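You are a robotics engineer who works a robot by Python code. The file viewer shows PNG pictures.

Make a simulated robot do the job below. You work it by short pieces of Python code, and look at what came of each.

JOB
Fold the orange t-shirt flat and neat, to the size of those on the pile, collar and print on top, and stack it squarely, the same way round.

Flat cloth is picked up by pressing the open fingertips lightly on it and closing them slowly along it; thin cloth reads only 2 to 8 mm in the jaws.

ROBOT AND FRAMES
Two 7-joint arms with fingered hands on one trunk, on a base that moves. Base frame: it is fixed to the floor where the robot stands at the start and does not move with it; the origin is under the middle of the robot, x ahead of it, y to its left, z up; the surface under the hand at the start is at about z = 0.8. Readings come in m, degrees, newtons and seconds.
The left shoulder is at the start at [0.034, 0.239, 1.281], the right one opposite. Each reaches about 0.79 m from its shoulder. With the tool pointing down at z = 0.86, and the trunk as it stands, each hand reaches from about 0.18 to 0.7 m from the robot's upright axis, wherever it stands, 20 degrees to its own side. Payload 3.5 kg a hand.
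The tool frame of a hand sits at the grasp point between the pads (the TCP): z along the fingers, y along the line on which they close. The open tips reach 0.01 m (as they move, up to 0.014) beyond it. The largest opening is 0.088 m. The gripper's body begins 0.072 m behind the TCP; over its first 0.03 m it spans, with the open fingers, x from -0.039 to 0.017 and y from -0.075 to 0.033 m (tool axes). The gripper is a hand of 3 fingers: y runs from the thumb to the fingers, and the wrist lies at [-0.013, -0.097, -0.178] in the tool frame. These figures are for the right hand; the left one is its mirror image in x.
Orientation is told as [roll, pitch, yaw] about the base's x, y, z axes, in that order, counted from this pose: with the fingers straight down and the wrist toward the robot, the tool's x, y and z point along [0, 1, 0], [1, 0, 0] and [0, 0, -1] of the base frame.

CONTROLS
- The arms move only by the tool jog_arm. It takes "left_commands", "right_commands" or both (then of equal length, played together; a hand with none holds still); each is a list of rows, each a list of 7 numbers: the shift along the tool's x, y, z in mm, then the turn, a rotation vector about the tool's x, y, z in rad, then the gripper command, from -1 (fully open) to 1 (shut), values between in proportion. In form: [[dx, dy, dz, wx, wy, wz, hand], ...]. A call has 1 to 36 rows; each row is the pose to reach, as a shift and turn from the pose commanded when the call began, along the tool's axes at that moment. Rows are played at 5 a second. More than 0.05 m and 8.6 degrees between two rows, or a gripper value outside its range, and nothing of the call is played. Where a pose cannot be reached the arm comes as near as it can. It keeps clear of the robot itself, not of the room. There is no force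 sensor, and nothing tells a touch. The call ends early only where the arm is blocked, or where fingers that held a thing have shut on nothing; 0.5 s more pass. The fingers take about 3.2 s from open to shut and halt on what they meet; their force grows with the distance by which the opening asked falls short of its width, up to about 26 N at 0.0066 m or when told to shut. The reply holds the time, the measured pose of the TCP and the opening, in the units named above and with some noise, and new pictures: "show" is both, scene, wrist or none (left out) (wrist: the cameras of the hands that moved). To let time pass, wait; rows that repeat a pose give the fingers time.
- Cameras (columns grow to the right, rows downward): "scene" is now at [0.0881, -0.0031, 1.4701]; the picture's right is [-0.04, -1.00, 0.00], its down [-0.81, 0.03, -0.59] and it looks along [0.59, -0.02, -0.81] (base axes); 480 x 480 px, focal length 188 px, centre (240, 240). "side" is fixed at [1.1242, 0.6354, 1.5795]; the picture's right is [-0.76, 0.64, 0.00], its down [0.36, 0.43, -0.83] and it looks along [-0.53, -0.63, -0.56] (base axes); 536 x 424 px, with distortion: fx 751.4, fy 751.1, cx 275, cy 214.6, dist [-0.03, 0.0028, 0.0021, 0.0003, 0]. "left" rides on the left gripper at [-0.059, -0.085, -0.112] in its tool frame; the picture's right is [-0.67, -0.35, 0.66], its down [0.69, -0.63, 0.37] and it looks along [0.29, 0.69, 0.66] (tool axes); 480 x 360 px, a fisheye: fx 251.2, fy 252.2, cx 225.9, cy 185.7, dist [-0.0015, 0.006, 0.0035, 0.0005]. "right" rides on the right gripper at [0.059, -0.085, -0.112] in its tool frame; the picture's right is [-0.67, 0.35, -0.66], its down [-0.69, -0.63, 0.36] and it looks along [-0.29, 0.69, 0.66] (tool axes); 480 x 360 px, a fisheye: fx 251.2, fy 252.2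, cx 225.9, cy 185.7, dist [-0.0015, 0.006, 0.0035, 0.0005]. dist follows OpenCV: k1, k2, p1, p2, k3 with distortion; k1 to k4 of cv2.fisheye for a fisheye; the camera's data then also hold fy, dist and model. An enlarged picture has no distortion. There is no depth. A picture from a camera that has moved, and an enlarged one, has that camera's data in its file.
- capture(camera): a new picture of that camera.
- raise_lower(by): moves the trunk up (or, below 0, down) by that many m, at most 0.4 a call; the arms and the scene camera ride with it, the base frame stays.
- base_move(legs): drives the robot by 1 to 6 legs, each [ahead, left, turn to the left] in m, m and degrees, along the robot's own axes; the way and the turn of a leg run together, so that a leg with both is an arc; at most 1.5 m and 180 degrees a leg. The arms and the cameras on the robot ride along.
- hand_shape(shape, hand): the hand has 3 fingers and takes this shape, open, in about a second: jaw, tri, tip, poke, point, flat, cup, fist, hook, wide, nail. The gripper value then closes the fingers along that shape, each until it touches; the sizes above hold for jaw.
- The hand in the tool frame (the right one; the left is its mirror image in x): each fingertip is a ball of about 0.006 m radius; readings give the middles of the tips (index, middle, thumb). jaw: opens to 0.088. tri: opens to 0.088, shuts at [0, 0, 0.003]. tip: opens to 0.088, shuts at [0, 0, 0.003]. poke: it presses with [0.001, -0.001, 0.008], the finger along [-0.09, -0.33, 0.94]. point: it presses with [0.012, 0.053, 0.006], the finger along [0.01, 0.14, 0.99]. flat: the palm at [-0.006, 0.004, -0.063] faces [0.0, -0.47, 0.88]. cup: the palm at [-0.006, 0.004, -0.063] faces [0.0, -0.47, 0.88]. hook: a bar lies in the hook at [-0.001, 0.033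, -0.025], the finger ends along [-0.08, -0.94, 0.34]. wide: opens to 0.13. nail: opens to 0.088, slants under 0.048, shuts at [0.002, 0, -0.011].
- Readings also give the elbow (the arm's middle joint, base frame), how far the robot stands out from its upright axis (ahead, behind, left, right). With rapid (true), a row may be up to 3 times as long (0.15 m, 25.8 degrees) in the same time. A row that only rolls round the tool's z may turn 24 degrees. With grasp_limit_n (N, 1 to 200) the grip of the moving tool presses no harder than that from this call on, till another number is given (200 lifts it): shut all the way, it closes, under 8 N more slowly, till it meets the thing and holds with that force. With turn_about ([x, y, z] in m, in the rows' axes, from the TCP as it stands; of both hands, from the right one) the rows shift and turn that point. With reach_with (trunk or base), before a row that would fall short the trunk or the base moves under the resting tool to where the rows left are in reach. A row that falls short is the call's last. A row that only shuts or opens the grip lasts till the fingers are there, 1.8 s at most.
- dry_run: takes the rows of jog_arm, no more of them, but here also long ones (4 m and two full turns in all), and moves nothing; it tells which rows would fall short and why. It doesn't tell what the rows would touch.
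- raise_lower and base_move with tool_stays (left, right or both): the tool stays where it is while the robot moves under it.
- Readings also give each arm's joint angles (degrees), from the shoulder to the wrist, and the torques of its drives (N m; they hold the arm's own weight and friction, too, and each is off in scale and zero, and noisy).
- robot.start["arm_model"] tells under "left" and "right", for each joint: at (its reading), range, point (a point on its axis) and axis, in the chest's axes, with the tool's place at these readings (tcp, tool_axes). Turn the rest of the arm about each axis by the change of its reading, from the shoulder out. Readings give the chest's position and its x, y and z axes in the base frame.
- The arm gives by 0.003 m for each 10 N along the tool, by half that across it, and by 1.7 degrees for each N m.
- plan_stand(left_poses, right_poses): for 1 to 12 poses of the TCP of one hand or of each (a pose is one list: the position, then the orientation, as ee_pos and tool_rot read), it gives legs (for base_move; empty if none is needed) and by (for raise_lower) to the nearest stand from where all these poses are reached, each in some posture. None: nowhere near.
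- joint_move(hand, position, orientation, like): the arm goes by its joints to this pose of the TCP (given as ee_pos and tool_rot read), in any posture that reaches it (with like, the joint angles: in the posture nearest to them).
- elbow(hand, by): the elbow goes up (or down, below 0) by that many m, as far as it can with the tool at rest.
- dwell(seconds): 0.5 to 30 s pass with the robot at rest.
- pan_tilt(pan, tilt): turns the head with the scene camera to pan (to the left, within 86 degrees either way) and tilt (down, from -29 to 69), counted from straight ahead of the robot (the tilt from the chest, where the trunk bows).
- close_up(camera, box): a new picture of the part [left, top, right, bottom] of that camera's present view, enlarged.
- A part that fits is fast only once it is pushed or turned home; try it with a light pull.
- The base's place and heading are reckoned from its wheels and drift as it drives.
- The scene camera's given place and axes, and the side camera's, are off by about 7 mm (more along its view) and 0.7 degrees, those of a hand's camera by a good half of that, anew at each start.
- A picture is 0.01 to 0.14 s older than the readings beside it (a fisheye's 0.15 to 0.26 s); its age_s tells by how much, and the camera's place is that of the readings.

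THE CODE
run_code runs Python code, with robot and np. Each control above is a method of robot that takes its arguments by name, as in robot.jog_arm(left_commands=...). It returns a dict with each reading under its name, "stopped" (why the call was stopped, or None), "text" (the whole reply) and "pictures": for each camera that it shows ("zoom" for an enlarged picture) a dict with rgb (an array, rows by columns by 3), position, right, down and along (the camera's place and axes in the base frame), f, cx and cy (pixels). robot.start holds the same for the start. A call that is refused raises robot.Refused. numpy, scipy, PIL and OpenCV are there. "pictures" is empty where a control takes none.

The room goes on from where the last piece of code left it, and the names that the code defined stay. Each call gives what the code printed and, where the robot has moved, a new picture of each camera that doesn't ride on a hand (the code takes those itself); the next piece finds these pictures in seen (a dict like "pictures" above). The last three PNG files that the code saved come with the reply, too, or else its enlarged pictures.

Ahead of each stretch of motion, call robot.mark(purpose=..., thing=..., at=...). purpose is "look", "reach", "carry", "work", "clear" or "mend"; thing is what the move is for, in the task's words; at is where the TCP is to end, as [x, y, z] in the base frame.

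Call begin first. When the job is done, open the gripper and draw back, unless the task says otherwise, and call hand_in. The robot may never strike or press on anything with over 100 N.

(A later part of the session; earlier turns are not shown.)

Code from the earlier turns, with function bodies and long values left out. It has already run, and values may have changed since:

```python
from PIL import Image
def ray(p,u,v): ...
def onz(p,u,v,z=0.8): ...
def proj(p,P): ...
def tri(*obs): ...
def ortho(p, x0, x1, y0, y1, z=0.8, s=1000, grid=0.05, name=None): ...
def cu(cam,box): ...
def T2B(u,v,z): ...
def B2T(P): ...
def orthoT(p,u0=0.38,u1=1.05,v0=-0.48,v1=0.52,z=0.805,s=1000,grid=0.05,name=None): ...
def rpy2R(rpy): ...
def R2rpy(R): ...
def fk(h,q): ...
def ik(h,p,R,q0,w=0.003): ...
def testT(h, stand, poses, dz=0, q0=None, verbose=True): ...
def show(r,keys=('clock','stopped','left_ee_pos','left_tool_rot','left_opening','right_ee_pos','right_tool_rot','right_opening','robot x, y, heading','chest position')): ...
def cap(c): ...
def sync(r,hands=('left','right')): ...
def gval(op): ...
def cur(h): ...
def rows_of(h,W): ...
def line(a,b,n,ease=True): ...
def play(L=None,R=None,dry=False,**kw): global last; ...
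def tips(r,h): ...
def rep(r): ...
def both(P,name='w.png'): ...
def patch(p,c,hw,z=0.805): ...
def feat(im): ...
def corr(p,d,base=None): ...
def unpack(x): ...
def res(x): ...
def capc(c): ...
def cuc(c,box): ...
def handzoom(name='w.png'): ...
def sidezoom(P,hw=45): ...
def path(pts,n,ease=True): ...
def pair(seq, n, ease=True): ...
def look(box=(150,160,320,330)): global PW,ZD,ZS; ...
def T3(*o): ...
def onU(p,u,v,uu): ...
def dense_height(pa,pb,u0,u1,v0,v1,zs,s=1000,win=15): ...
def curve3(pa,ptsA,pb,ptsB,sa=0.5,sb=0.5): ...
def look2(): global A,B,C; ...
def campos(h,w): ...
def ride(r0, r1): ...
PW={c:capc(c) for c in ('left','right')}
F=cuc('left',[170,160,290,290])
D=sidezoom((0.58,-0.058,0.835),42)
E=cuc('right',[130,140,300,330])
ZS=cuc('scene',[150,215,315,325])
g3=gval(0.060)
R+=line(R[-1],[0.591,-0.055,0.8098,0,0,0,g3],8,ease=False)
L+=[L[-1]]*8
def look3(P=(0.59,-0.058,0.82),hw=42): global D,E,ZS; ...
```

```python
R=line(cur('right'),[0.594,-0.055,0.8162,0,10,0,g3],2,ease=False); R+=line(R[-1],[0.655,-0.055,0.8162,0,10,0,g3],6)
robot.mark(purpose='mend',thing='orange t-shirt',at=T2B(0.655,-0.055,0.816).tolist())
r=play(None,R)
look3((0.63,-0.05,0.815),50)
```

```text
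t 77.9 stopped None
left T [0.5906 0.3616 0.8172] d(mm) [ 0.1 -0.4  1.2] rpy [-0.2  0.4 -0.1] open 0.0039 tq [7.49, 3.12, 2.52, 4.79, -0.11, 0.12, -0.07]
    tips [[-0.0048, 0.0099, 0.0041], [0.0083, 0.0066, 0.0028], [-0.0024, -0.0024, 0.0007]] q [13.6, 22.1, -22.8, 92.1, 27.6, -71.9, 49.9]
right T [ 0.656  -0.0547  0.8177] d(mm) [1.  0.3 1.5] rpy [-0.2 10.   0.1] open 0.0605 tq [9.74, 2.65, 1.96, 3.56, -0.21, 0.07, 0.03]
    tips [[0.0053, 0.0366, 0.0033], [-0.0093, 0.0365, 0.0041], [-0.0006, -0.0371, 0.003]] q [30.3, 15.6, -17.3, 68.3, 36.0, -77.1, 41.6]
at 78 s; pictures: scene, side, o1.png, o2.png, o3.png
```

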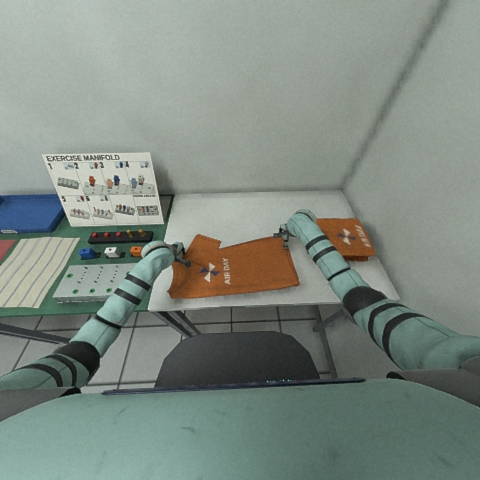

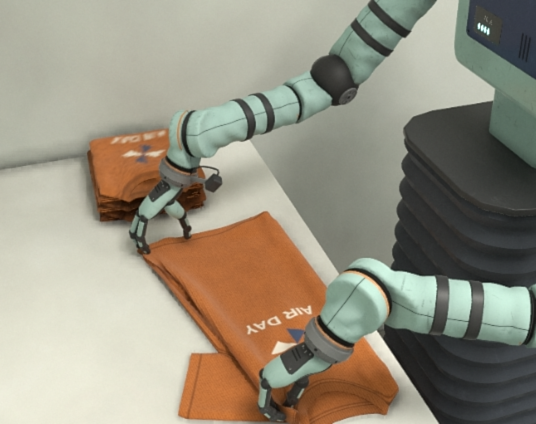

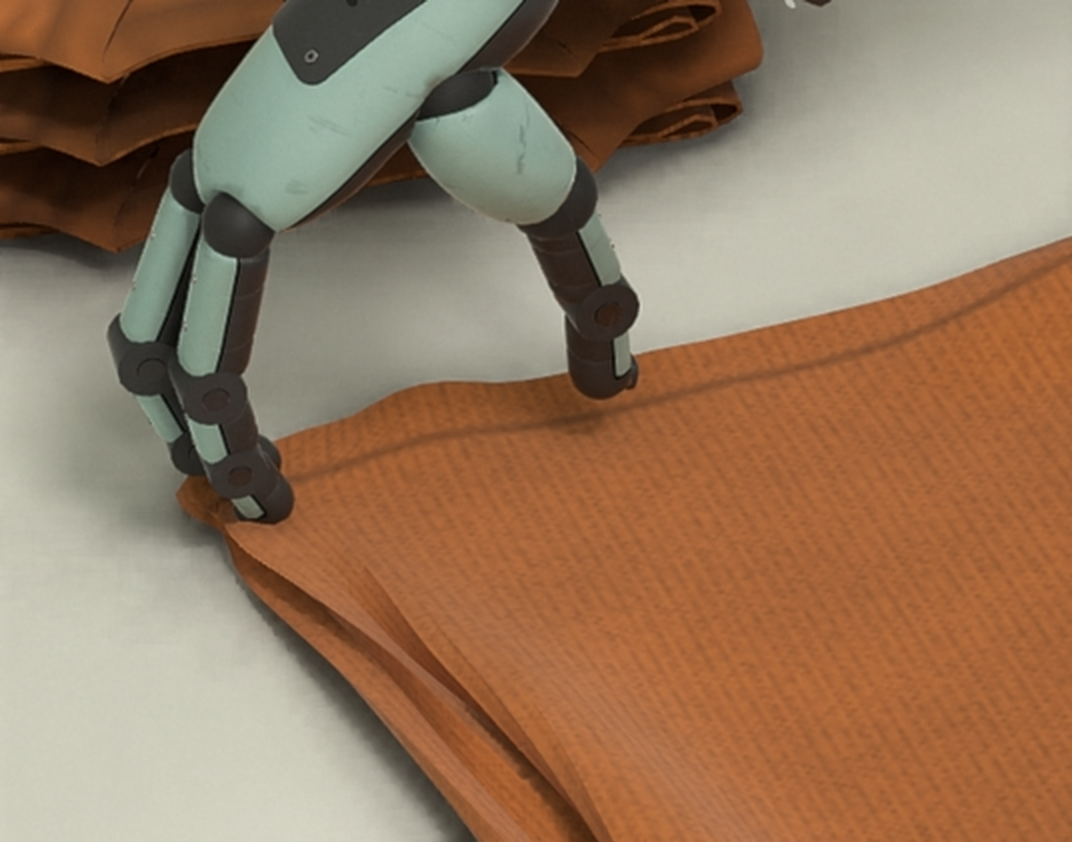

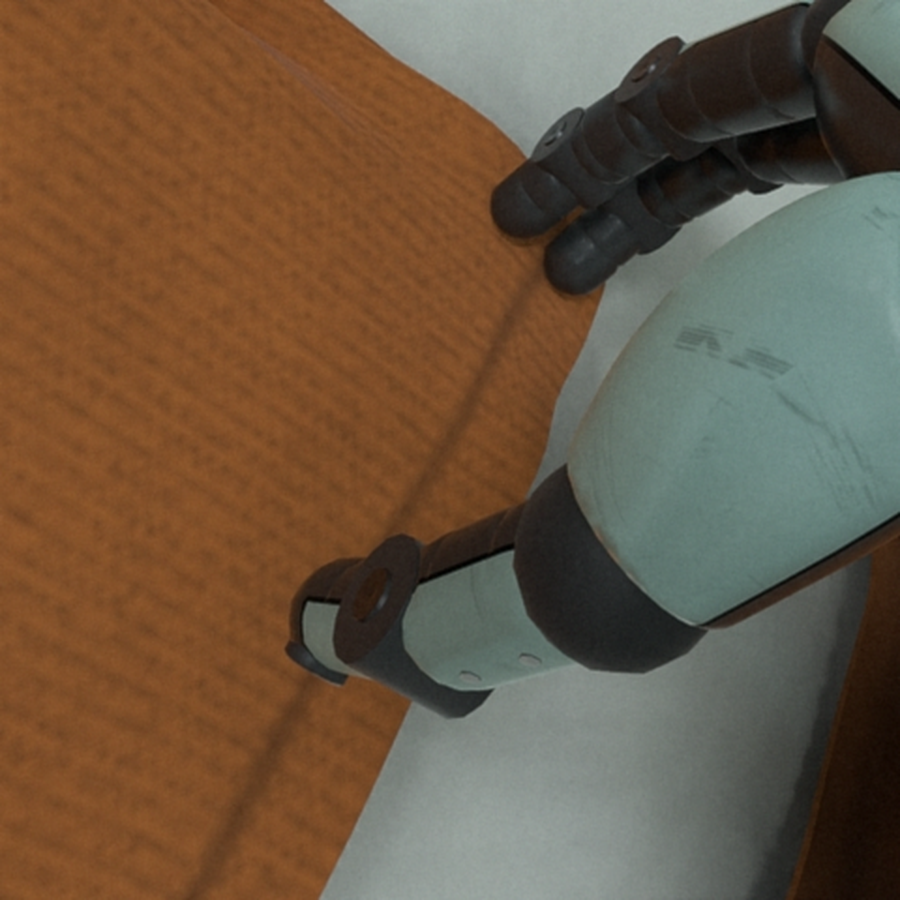

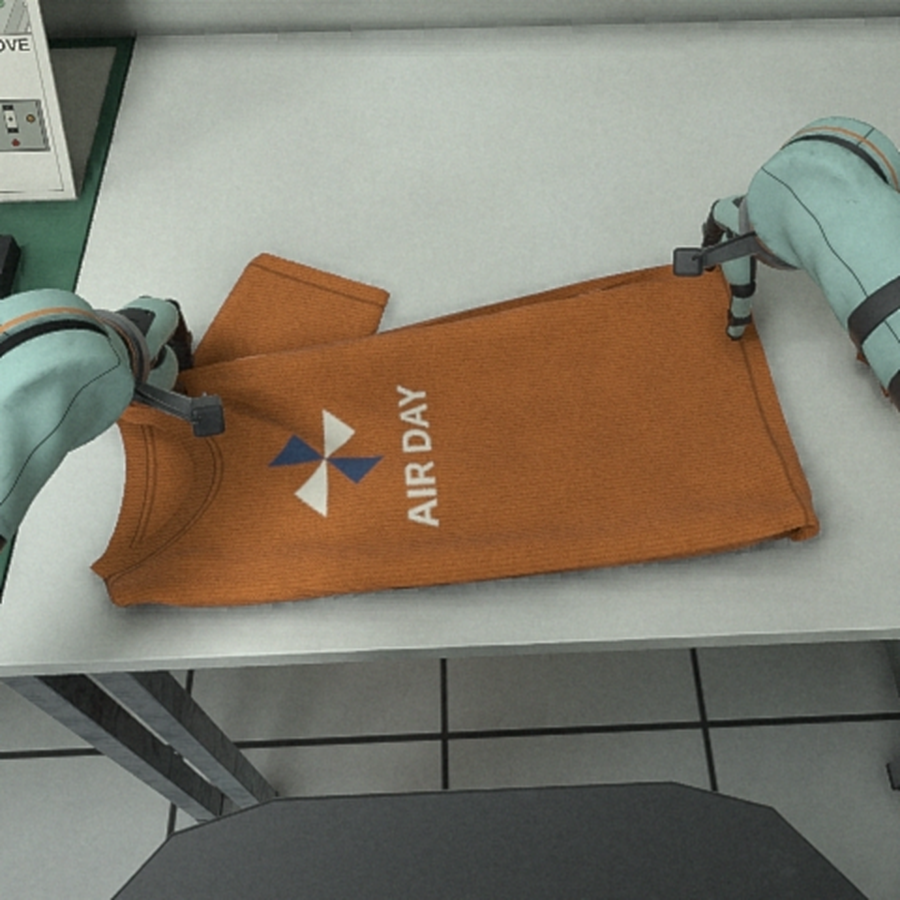

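```python
ZD=cuc('side',[110,190,330,424]); Image.fromarray(ZD['rgb']).resize((1072,842),Image.LANCZOS).save('o1.png')
D=cuc('side',[125,235,195,305]); Image.fromarray(D['rgb']).resize((1072,842),Image.LANCZOS).save('o2.png')
orthoT(ZS,0.38,0.8,-0.15,0.45,z=0.81,s=1600,grid=0.02,name='o3.png')
```

```text
at 78 s; pictures: o1.png, o2.png, o3.png
```

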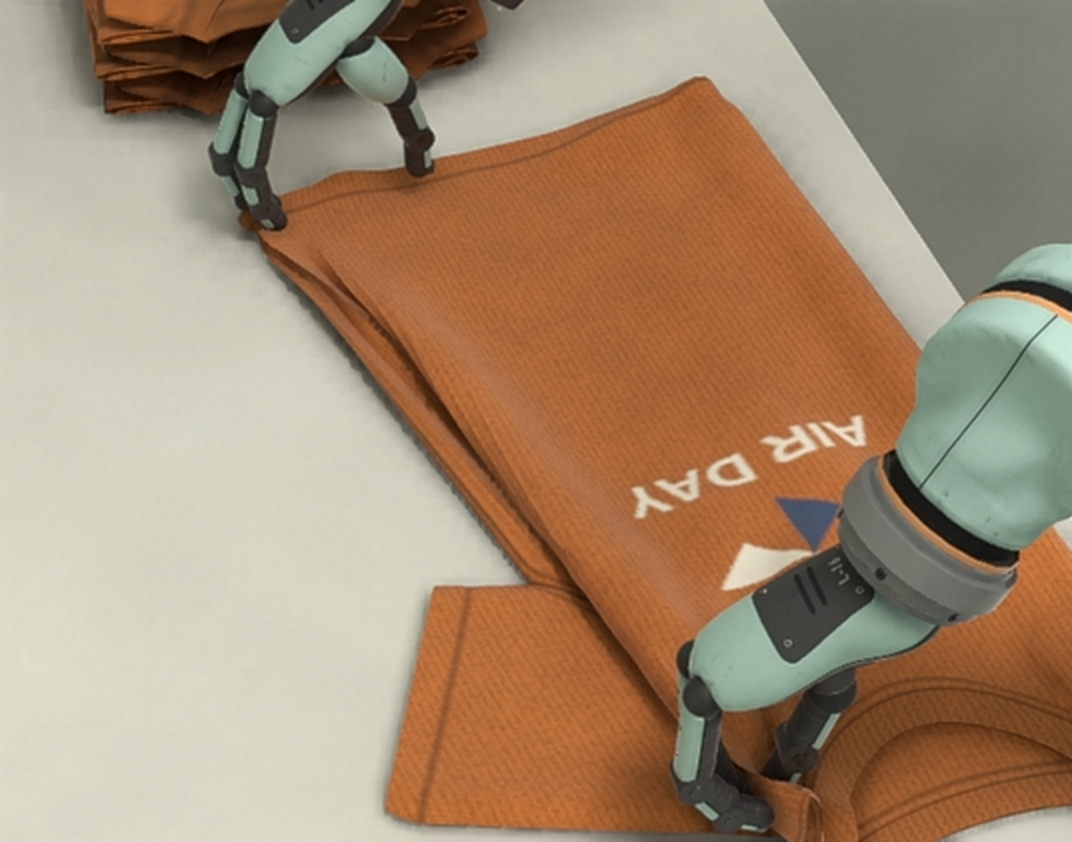

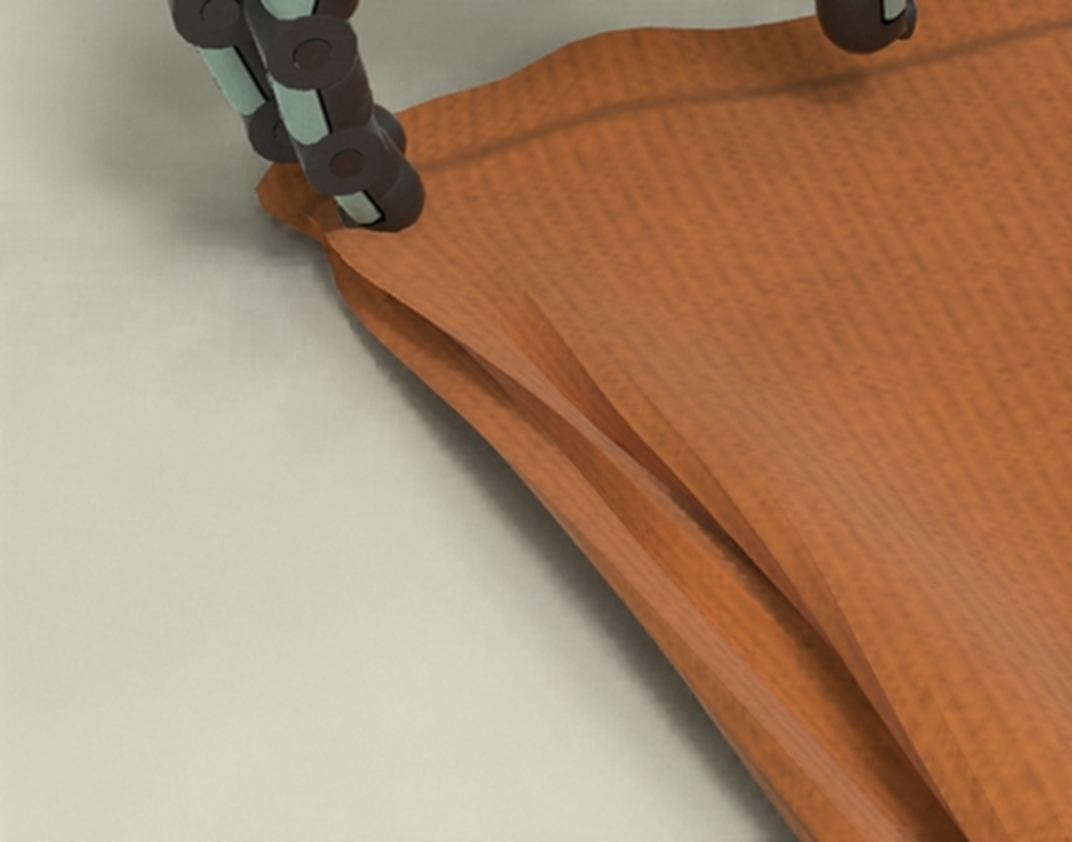

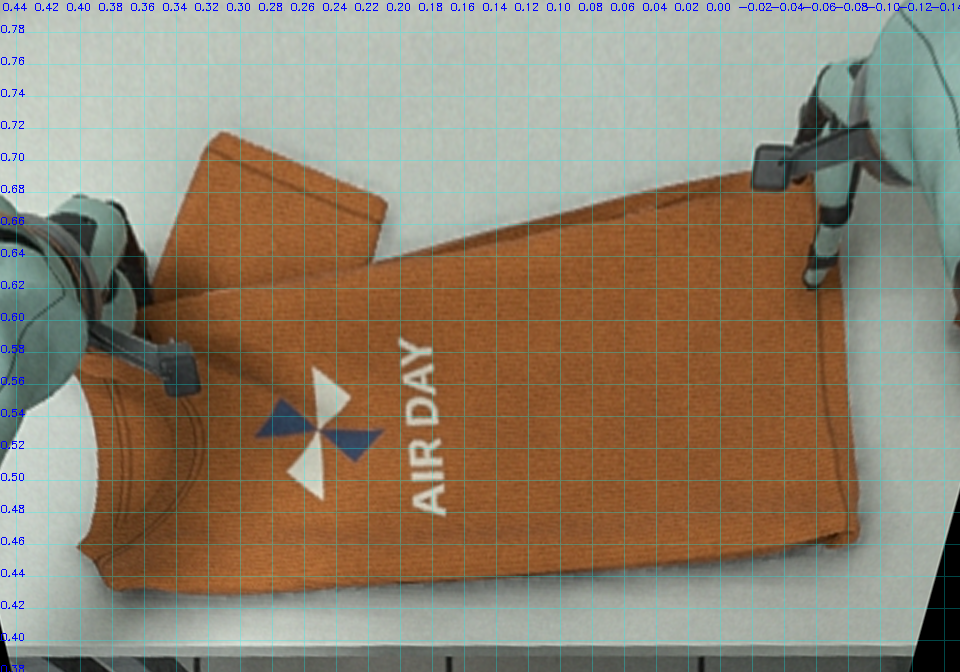

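```python
R=line(cur('right'),[0.654,-0.055,0.8090,0,0,0,g3],3); R+=line(R[-1],[0.654,-0.055,0.8086,0,0,0,1],14,ease=False)
robot.mark(purpose='mend',thing='orange t-shirt',at=T2B(0.654,-0.055,0.81).tolist())
r=play(None,R)
look3((0.65,-0.055,0.815),34)
```

```text
t 84.2 stopped None
left T [0.5904 0.3614 0.8173] d(mm) [-0.1 -0.6  1.3] rpy [-0.1  0.4 -0.1] open 0.0039 tq [8.33, 3.04, 2.4, 4.48, -0.09, 0.21, 0.06]
    tips [[-0.0048, 0.0099, 0.0041], [0.0083, 0.0066, 0.0028], [-0.0024, -0.0024, 0.0007]] q [13.6, 22.1, -22.8, 92.0, 27.6, -71.9, 49.8]
right T [ 0.6546 -0.0552  0.8109] d(mm) [ 0.6 -0.2  2.3] rpy [-0.1  0.1 -0.1] open 0.0081 tq [7.75, 1.63, 1.38, 2.76, 0.08, -0.03, -0.03]
    tips [[0.0062, 0.0098, 0.0028], [-0.0076, 0.0085, 0.0029], [0.0029, -0.0044, -0.0006]] q [24.3, 16.7, -19.5, 74.2, 26.2, -65.2, 42.6]
at 84 s; pictures: scene, side, o1.png, o2.png, o3.png
```

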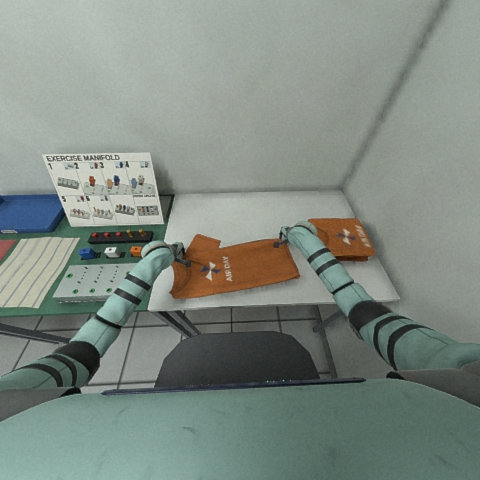

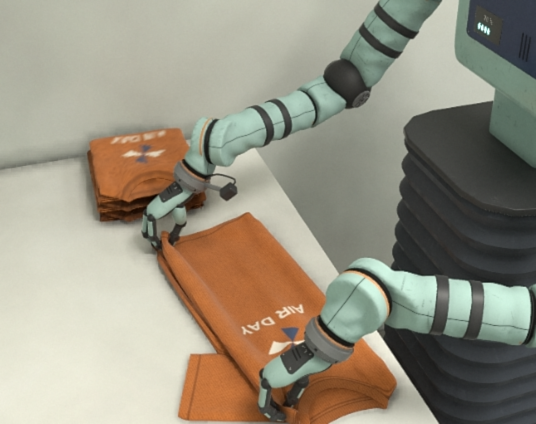

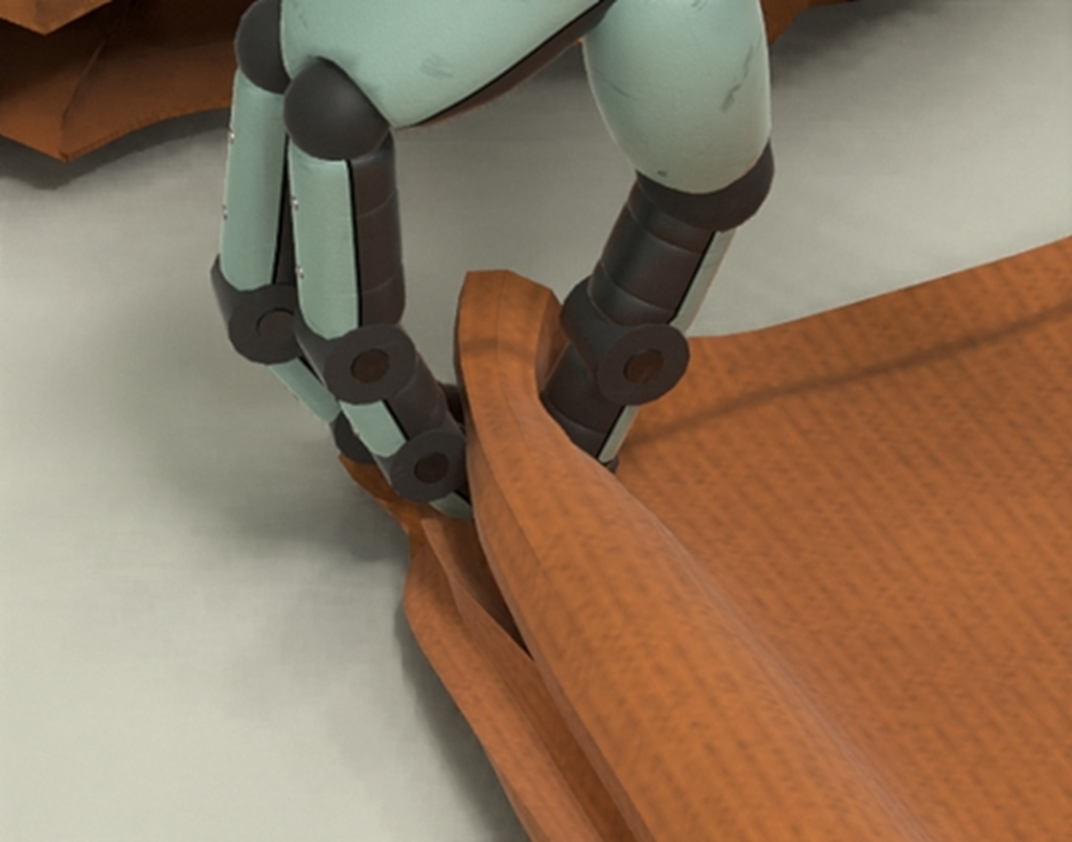

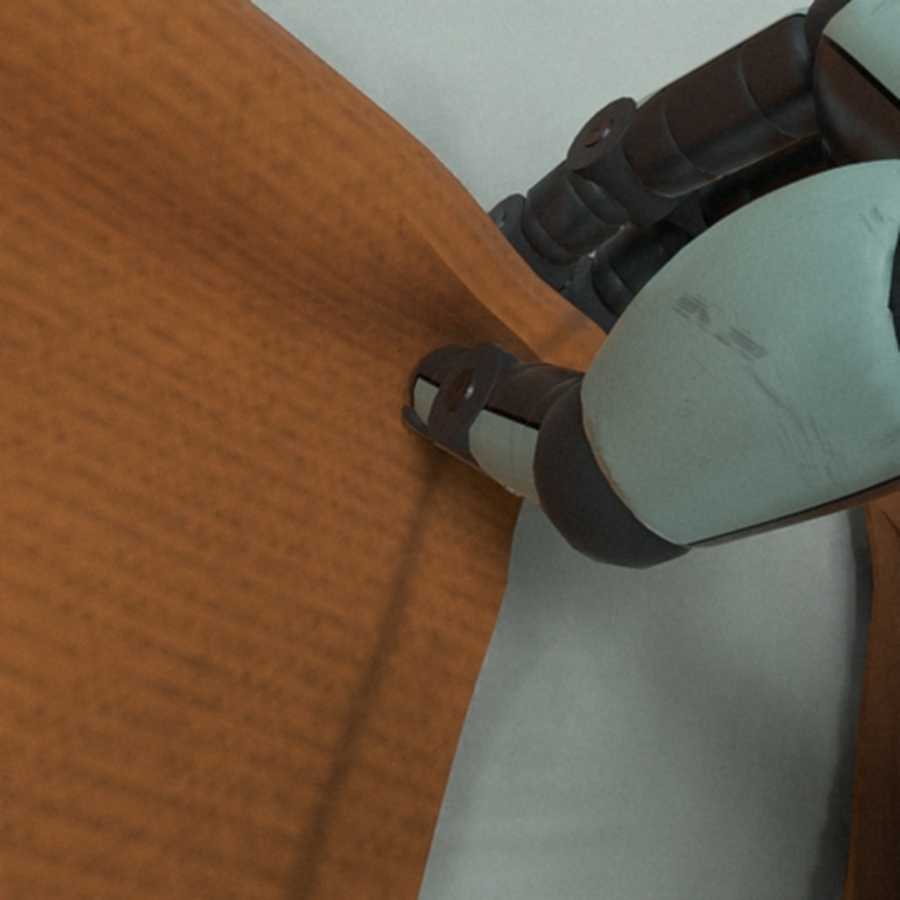

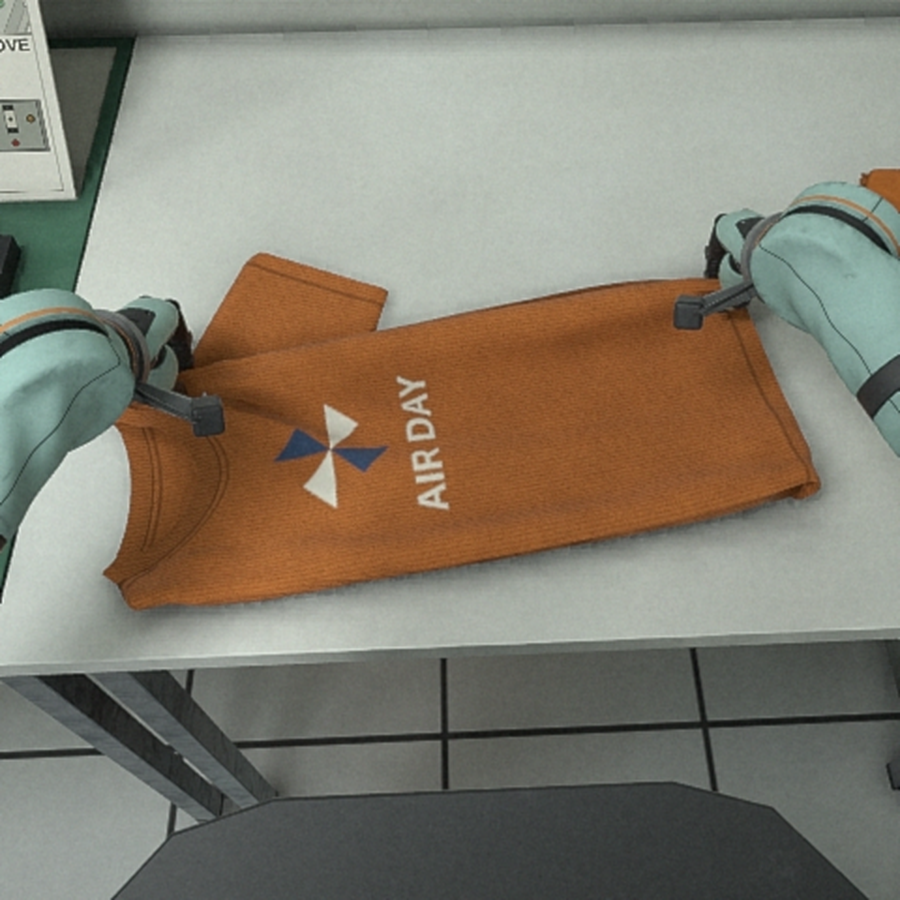

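```python
L0=cur('left'); R0_=cur('right')
e=(R0_-L0)[:2]; print(np.linalg.norm(e)); e/=np.linalg.norm(e); nn=np.array([-e[1],e[0]]); print(nn)
def sk(s,zl,zr,pitch,yaw=0):
    return [*(L0[:2]+s*nn),zl,0,pitch,yaw,1],[*(R0_[:2]+s*nn),zr,0,pitch,yaw,1]
def pair2(seq,n,ease=True):
    P=[sk(*s) for s in seq]
    return path([cur('left')]+[p[0] for p in P],n,ease),path([cur('right')]+[p[1] for p in P],n,ease)
up=[(-0.012,0.845,0.842,2,2),(-0.07,0.92,0.912,8,5),(-0.148,0.985,0.968,14,7)]
L,R=pair2(up,14); play(L,R,dry=True); print(campos('left',L[-1]),campos('right',R[-1]))
robot.mark(purpose='work',thing='orange t-shirt',at=T2B(*L[-1][:3]).tolist())
r=play(L,R)
def look4():
    global ZD,ZS,PW
    ZD=cuc('side',[110,120,450,424]); Image.fromarray(ZD['rgb']).resize((1072,842),Image.LANCZOS).save('o1.png')
    ZS=cuc('scene',[140,205,325,335]); Image.fromarray(ZS['rgb']).resize((900,900),Image.LANCZOS).save('o2.png')
    PW={c:capc(c) for c in ('left','right')}; both(PW)
look4()
```

```text
0.4218071241693293
[0.9886 0.1505]
every row is in reach
left fingertips at the last pose, as now bent (base frame): [[0.544, 0.151, 0.979], [0.545, 0.164, 0.981], [0.534, 0.156, 0.986]]
right fingertips at the last pose, as now bent (base frame): [[0.457, -0.251, 0.963], [0.453, -0.264, 0.964], [0.444, -0.251, 0.97]]
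[0.3964 0.2744 1.1142] [ 0.4455 -0.0255  1.0972]
t 87.8 stopped None
left T [0.445  0.3384 0.9856] d(mm) [ 0.8 -1.3  0.6] rpy [ 0.1 14.2  7.2] open 0.0036 tq [7.05, 2.42, 1.78, 3.31, -0.25, -0.03, -0.08]
    tips [[-0.0043, 0.0105, 0.0039], [0.007, 0.0066, 0.0031], [-0.0013, -0.0043, 0.0015]] q [12.6, 22.8, -19.1, 136.6, 88.1, -162.9, 114.6]
right T [ 0.5084 -0.0777  0.9689] d(mm) [ 0.7 -0.4  0.9] rpy [-0.2 14.2  6.9] open 0.0042 tq [7.85, 3.15, 2.27, 3.31, 0.01, 0.04, 0.0]
    tips [[0.0051, 0.0089, 0.0038], [-0.0079, 0.0072, 0.003], [0.0024, -0.0038, 0.001]] q [15.0, 20.9, -7.0, 122.1, 72.7, -136.6, 67.0]
at 89 s; pictures: scene, side, o1.png, o2.png, w.png
```

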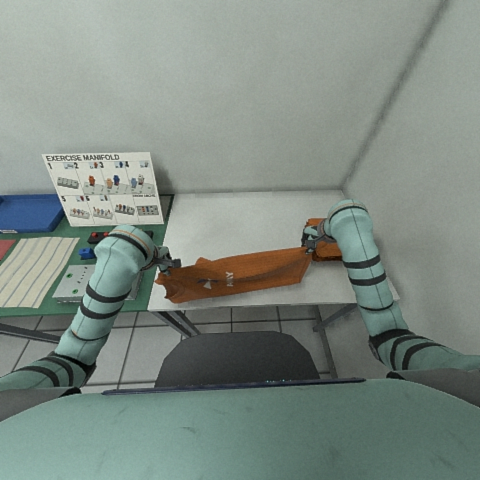

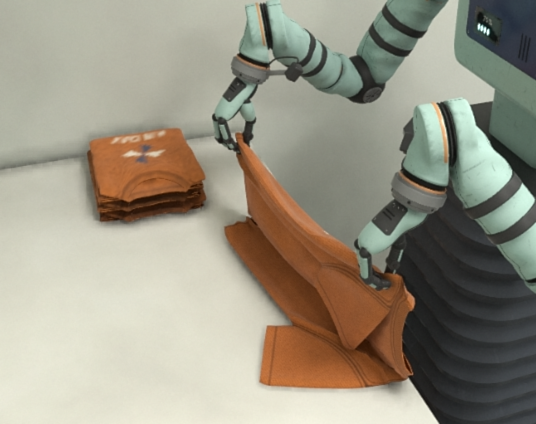

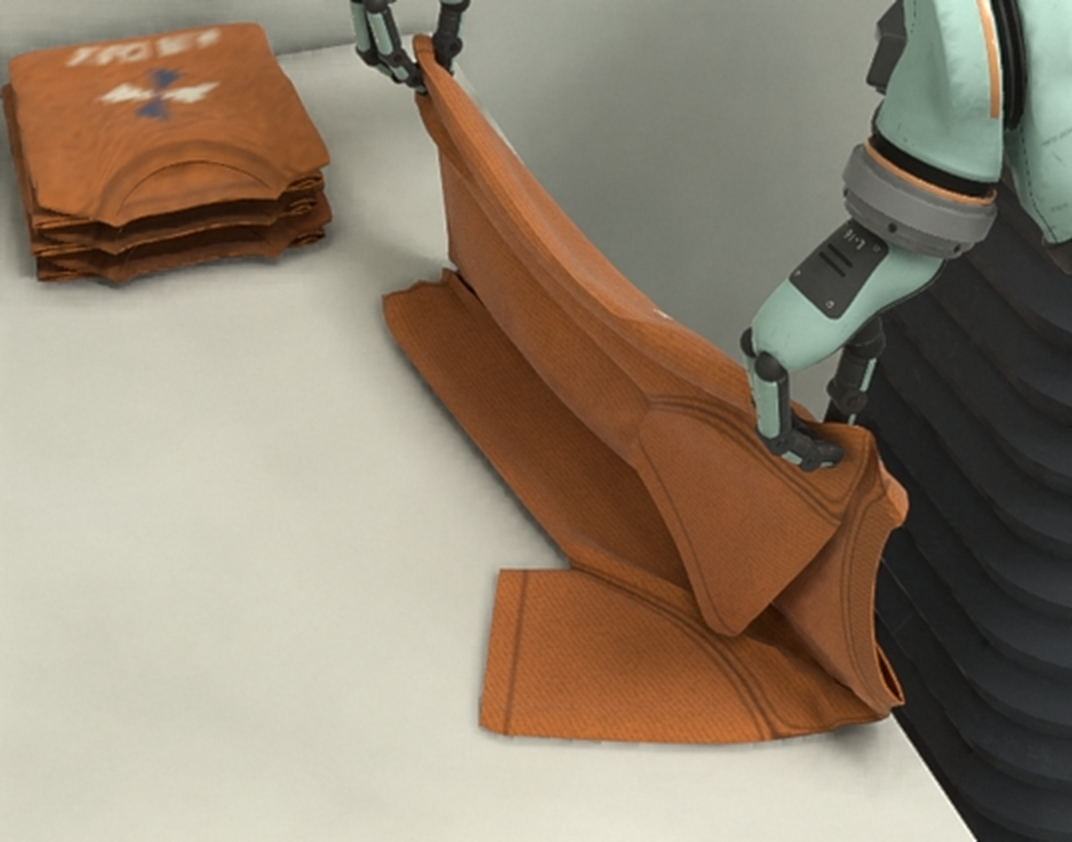

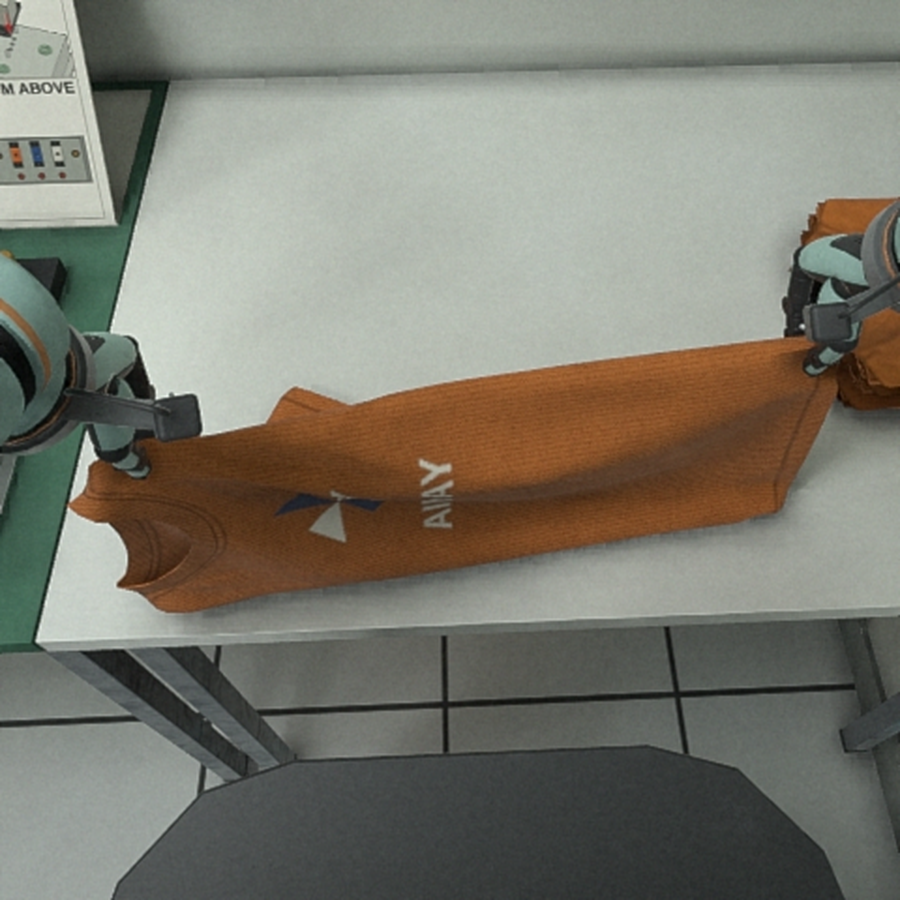

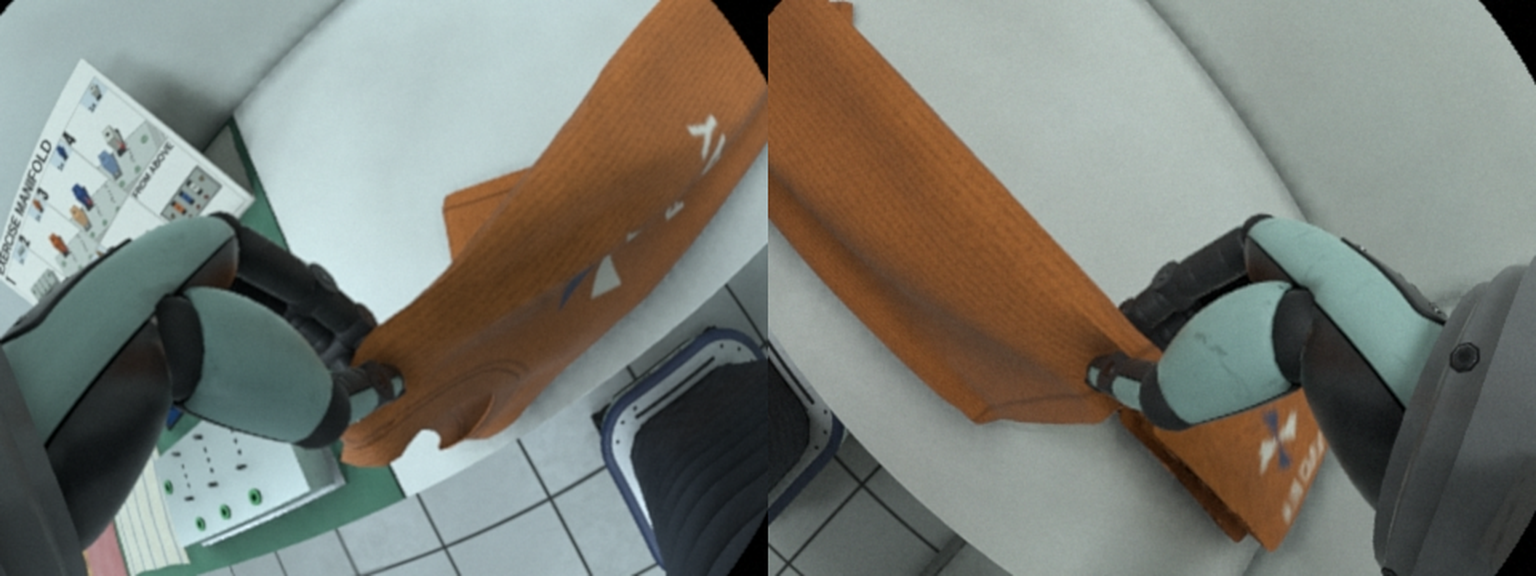

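```python
def onPlane(p,u,v,s):
    o,d=ray(p,u,v); o=B2T(o); d=B2T(d); n3=np.r_[nn,0]; c=L0[:2]@nn+s
    return o+d*(c-o@n3)/(d@n3)
for name,q in [('tip',(735,634)),('low',(637,468)),('pit',(648,405)),('edge',(560,315)),('edge',(490,215)),('corner',(420,112)),('crest',(640,305)),('crest',(540,190))]:
    print(name,[onPlane(ZD,q[0]/2,q[1]/2,-0.148+o).round(3) for o in (0,0.015,0.03)])
for name,q in [('nsl tip',(482,728)),('nsl low',(500,570)),('npit',(572,566)),('ncorner',(383,298)),('hinge L',(893,712)),('hinge R',(452,270))]:
    P=B2T(onz(ZD,q[0]/2,q[1]/2,0.807)); print(name,P,'s',(P[:2]-L0[:2])@nn)
D=cuc('side',[205,125,305,275]); Image.fromarray(D['rgb']).resize((1072,842),Image.LANCZOS).save('o1.png')
D=cuc('side',[290,230,420,395]); Image.fromarray(D['rgb']).resize((1072,842),Image.LANCZOS).save('o2.png')
```

```text
tip [array([0.453, 0.281, 0.811]), array([0.465, 0.304, 0.836]), array([0.477, 0.327, 0.86 ])]
low [array([0.469, 0.179, 0.847]), array([0.48 , 0.205, 0.871]), array([0.491, 0.231, 0.894])]
pit [array([0.467, 0.187, 0.897]), array([0.479, 0.212, 0.919]), array([0.49 , 0.238, 0.94 ])]
edge [array([0.482, 0.09 , 0.894]), array([0.493, 0.119, 0.916]), array([0.504, 0.147, 0.938])]
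edge [array([0.495, 0.004, 0.912]), array([0.506, 0.035, 0.933]), array([0.516, 0.066, 0.954])]
corner [array([ 0.51 , -0.091,  0.934]), array([ 0.52 , -0.057,  0.954]), array([ 0.53 , -0.022,  0.975])]
crest [array([0.469, 0.174, 0.954]), array([0.481, 0.2  , 0.974]), array([0.492, 0.226, 0.994])]
crest [array([0.486, 0.065, 0.964]), array([0.497, 0.094, 0.983]), array([0.507, 0.124, 1.003])]
nsl tip [0.5979 0.2975 0.807 ] s -0.0023586847515537123
nsl low [0.5524 0.1905 0.807 ] s -0.06351502708677188
npit [0.514  0.2002 0.807 ] s -0.09994595409810017
ncorner [ 0.5413 -0.0798  0.807 ] s -0.11511363717677765
hinge L [0.3983 0.3544 0.807 ] s -0.19112484977801664
hinge R [ 0.4891 -0.0963  0.807 ] s -0.1691940043529378
at 89 s; pictures: o1.png, o2.png
```

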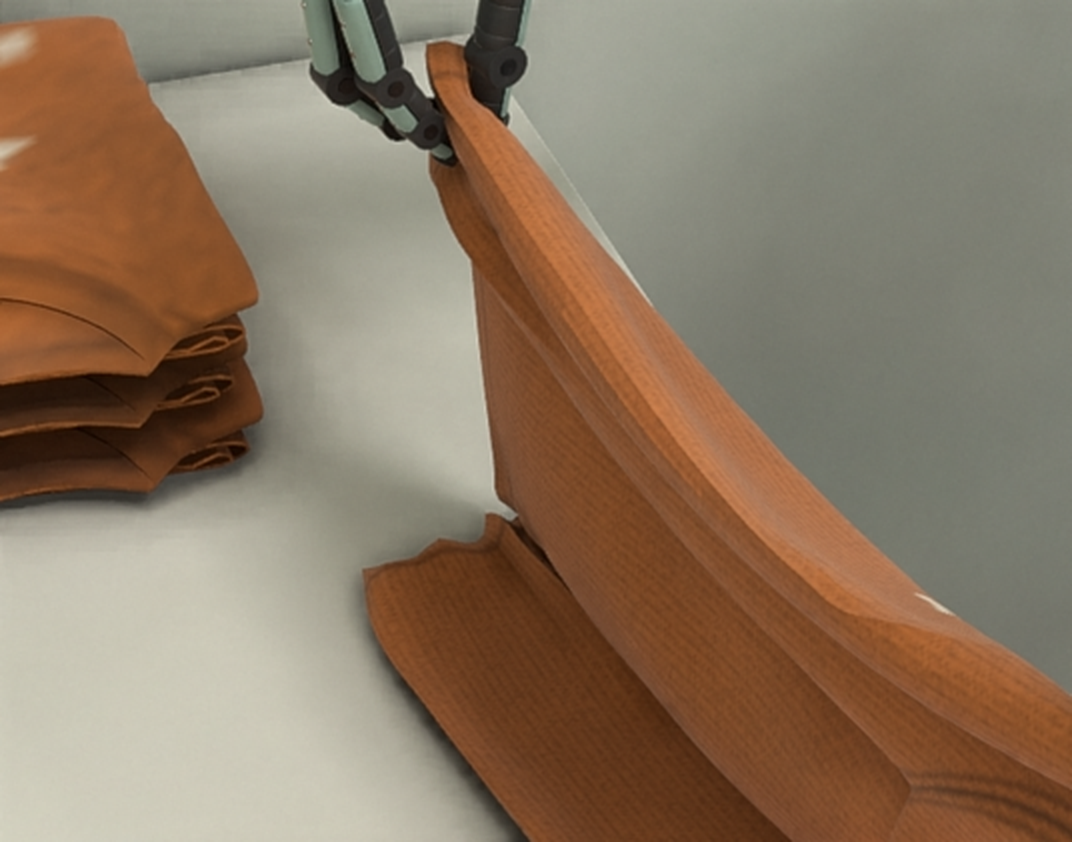

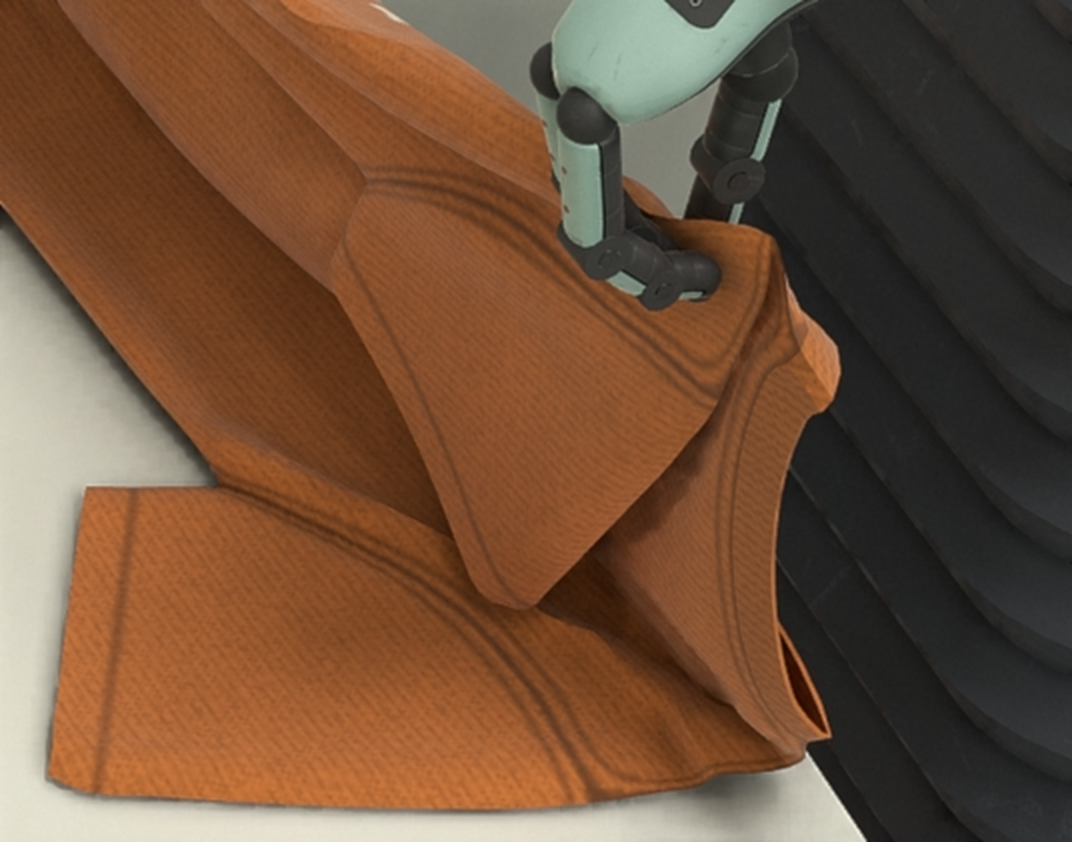

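```python
dn1=[(-0.136,0.969,0.958,17,7),(-0.110,0.957,0.948,21,7),(-0.083,0.935,0.930,25,7),(-0.054,0.902,0.90,28,7),(-0.036,0.882,0.882,30,7)]
dn2=[(-0.01,0.872,0.872,30,7),(0.02,0.862,0.86,30,7),(0.04,0.845,0.842,30,7),(0.055,0.818,0.818,28,7)]
L,R=pair2(dn1+dn2,22); play(L,R,dry=True)
L,R=pair2(dn1,12)
robot.mark(purpose='work',thing='orange t-shirt',at=T2B(0.70,0.36,0.818).tolist())
r=play(L,R); look4()
```

```text
right hand would fall short: row 19, 20, 21, 22 (row 19: the arm is stretched; short by 0.012 m and 0.0 degrees; the last pose is in reach with the trunk moved by -0.15 m; with reach_with the robot looks for a place from which the rows are in reach)
left fingertips at the last pose, as now bent (base frame): [[0.741, 0.108, 0.811], [0.741, 0.121, 0.813], [0.731, 0.113, 0.819]]
right fingertips at the last pose, as now bent (base frame): [[0.652, -0.293, 0.81], [0.647, -0.308, 0.812], [0.642, -0.294, 0.819]]
t 91.6 stopped None
left T [0.5556 0.3565 0.882 ] d(mm) [ 0.6 -0.1  0. ] rpy [ 0.1 30.3  7. ] open 0.0014 tq [11.88, 3.09, 3.03, 4.45, -0.08, 0.09, -0.04]
    tips [[-0.0058, 0.0088, 0.0039], [0.0066, 0.0048, 0.0026], [-0.004, -0.0051, 0.0009]] q [27.5, 24.1, -21.0, 90.6, 70.9, -122.9, 77.2]
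right T [ 0.6185 -0.0604  0.8823] d(mm) [ 0.1 -0.   0.3] rpy [ 0.  30.1  7.1] open 0.0036 tq [11.9, 3.56, 2.31, 4.3, -0.07, 0.13, -0.05]
    tips [[0.0051, 0.0089, 0.0038], [-0.0079, 0.0072, 0.003], [0.0026, -0.0057, 0.0002]] q [37.4, 17.0, -13.4, 70.7, 62.0, -115.2, 48.5]
at 93 s; pictures: scene, side, o1.png, o2.png, w.png
```

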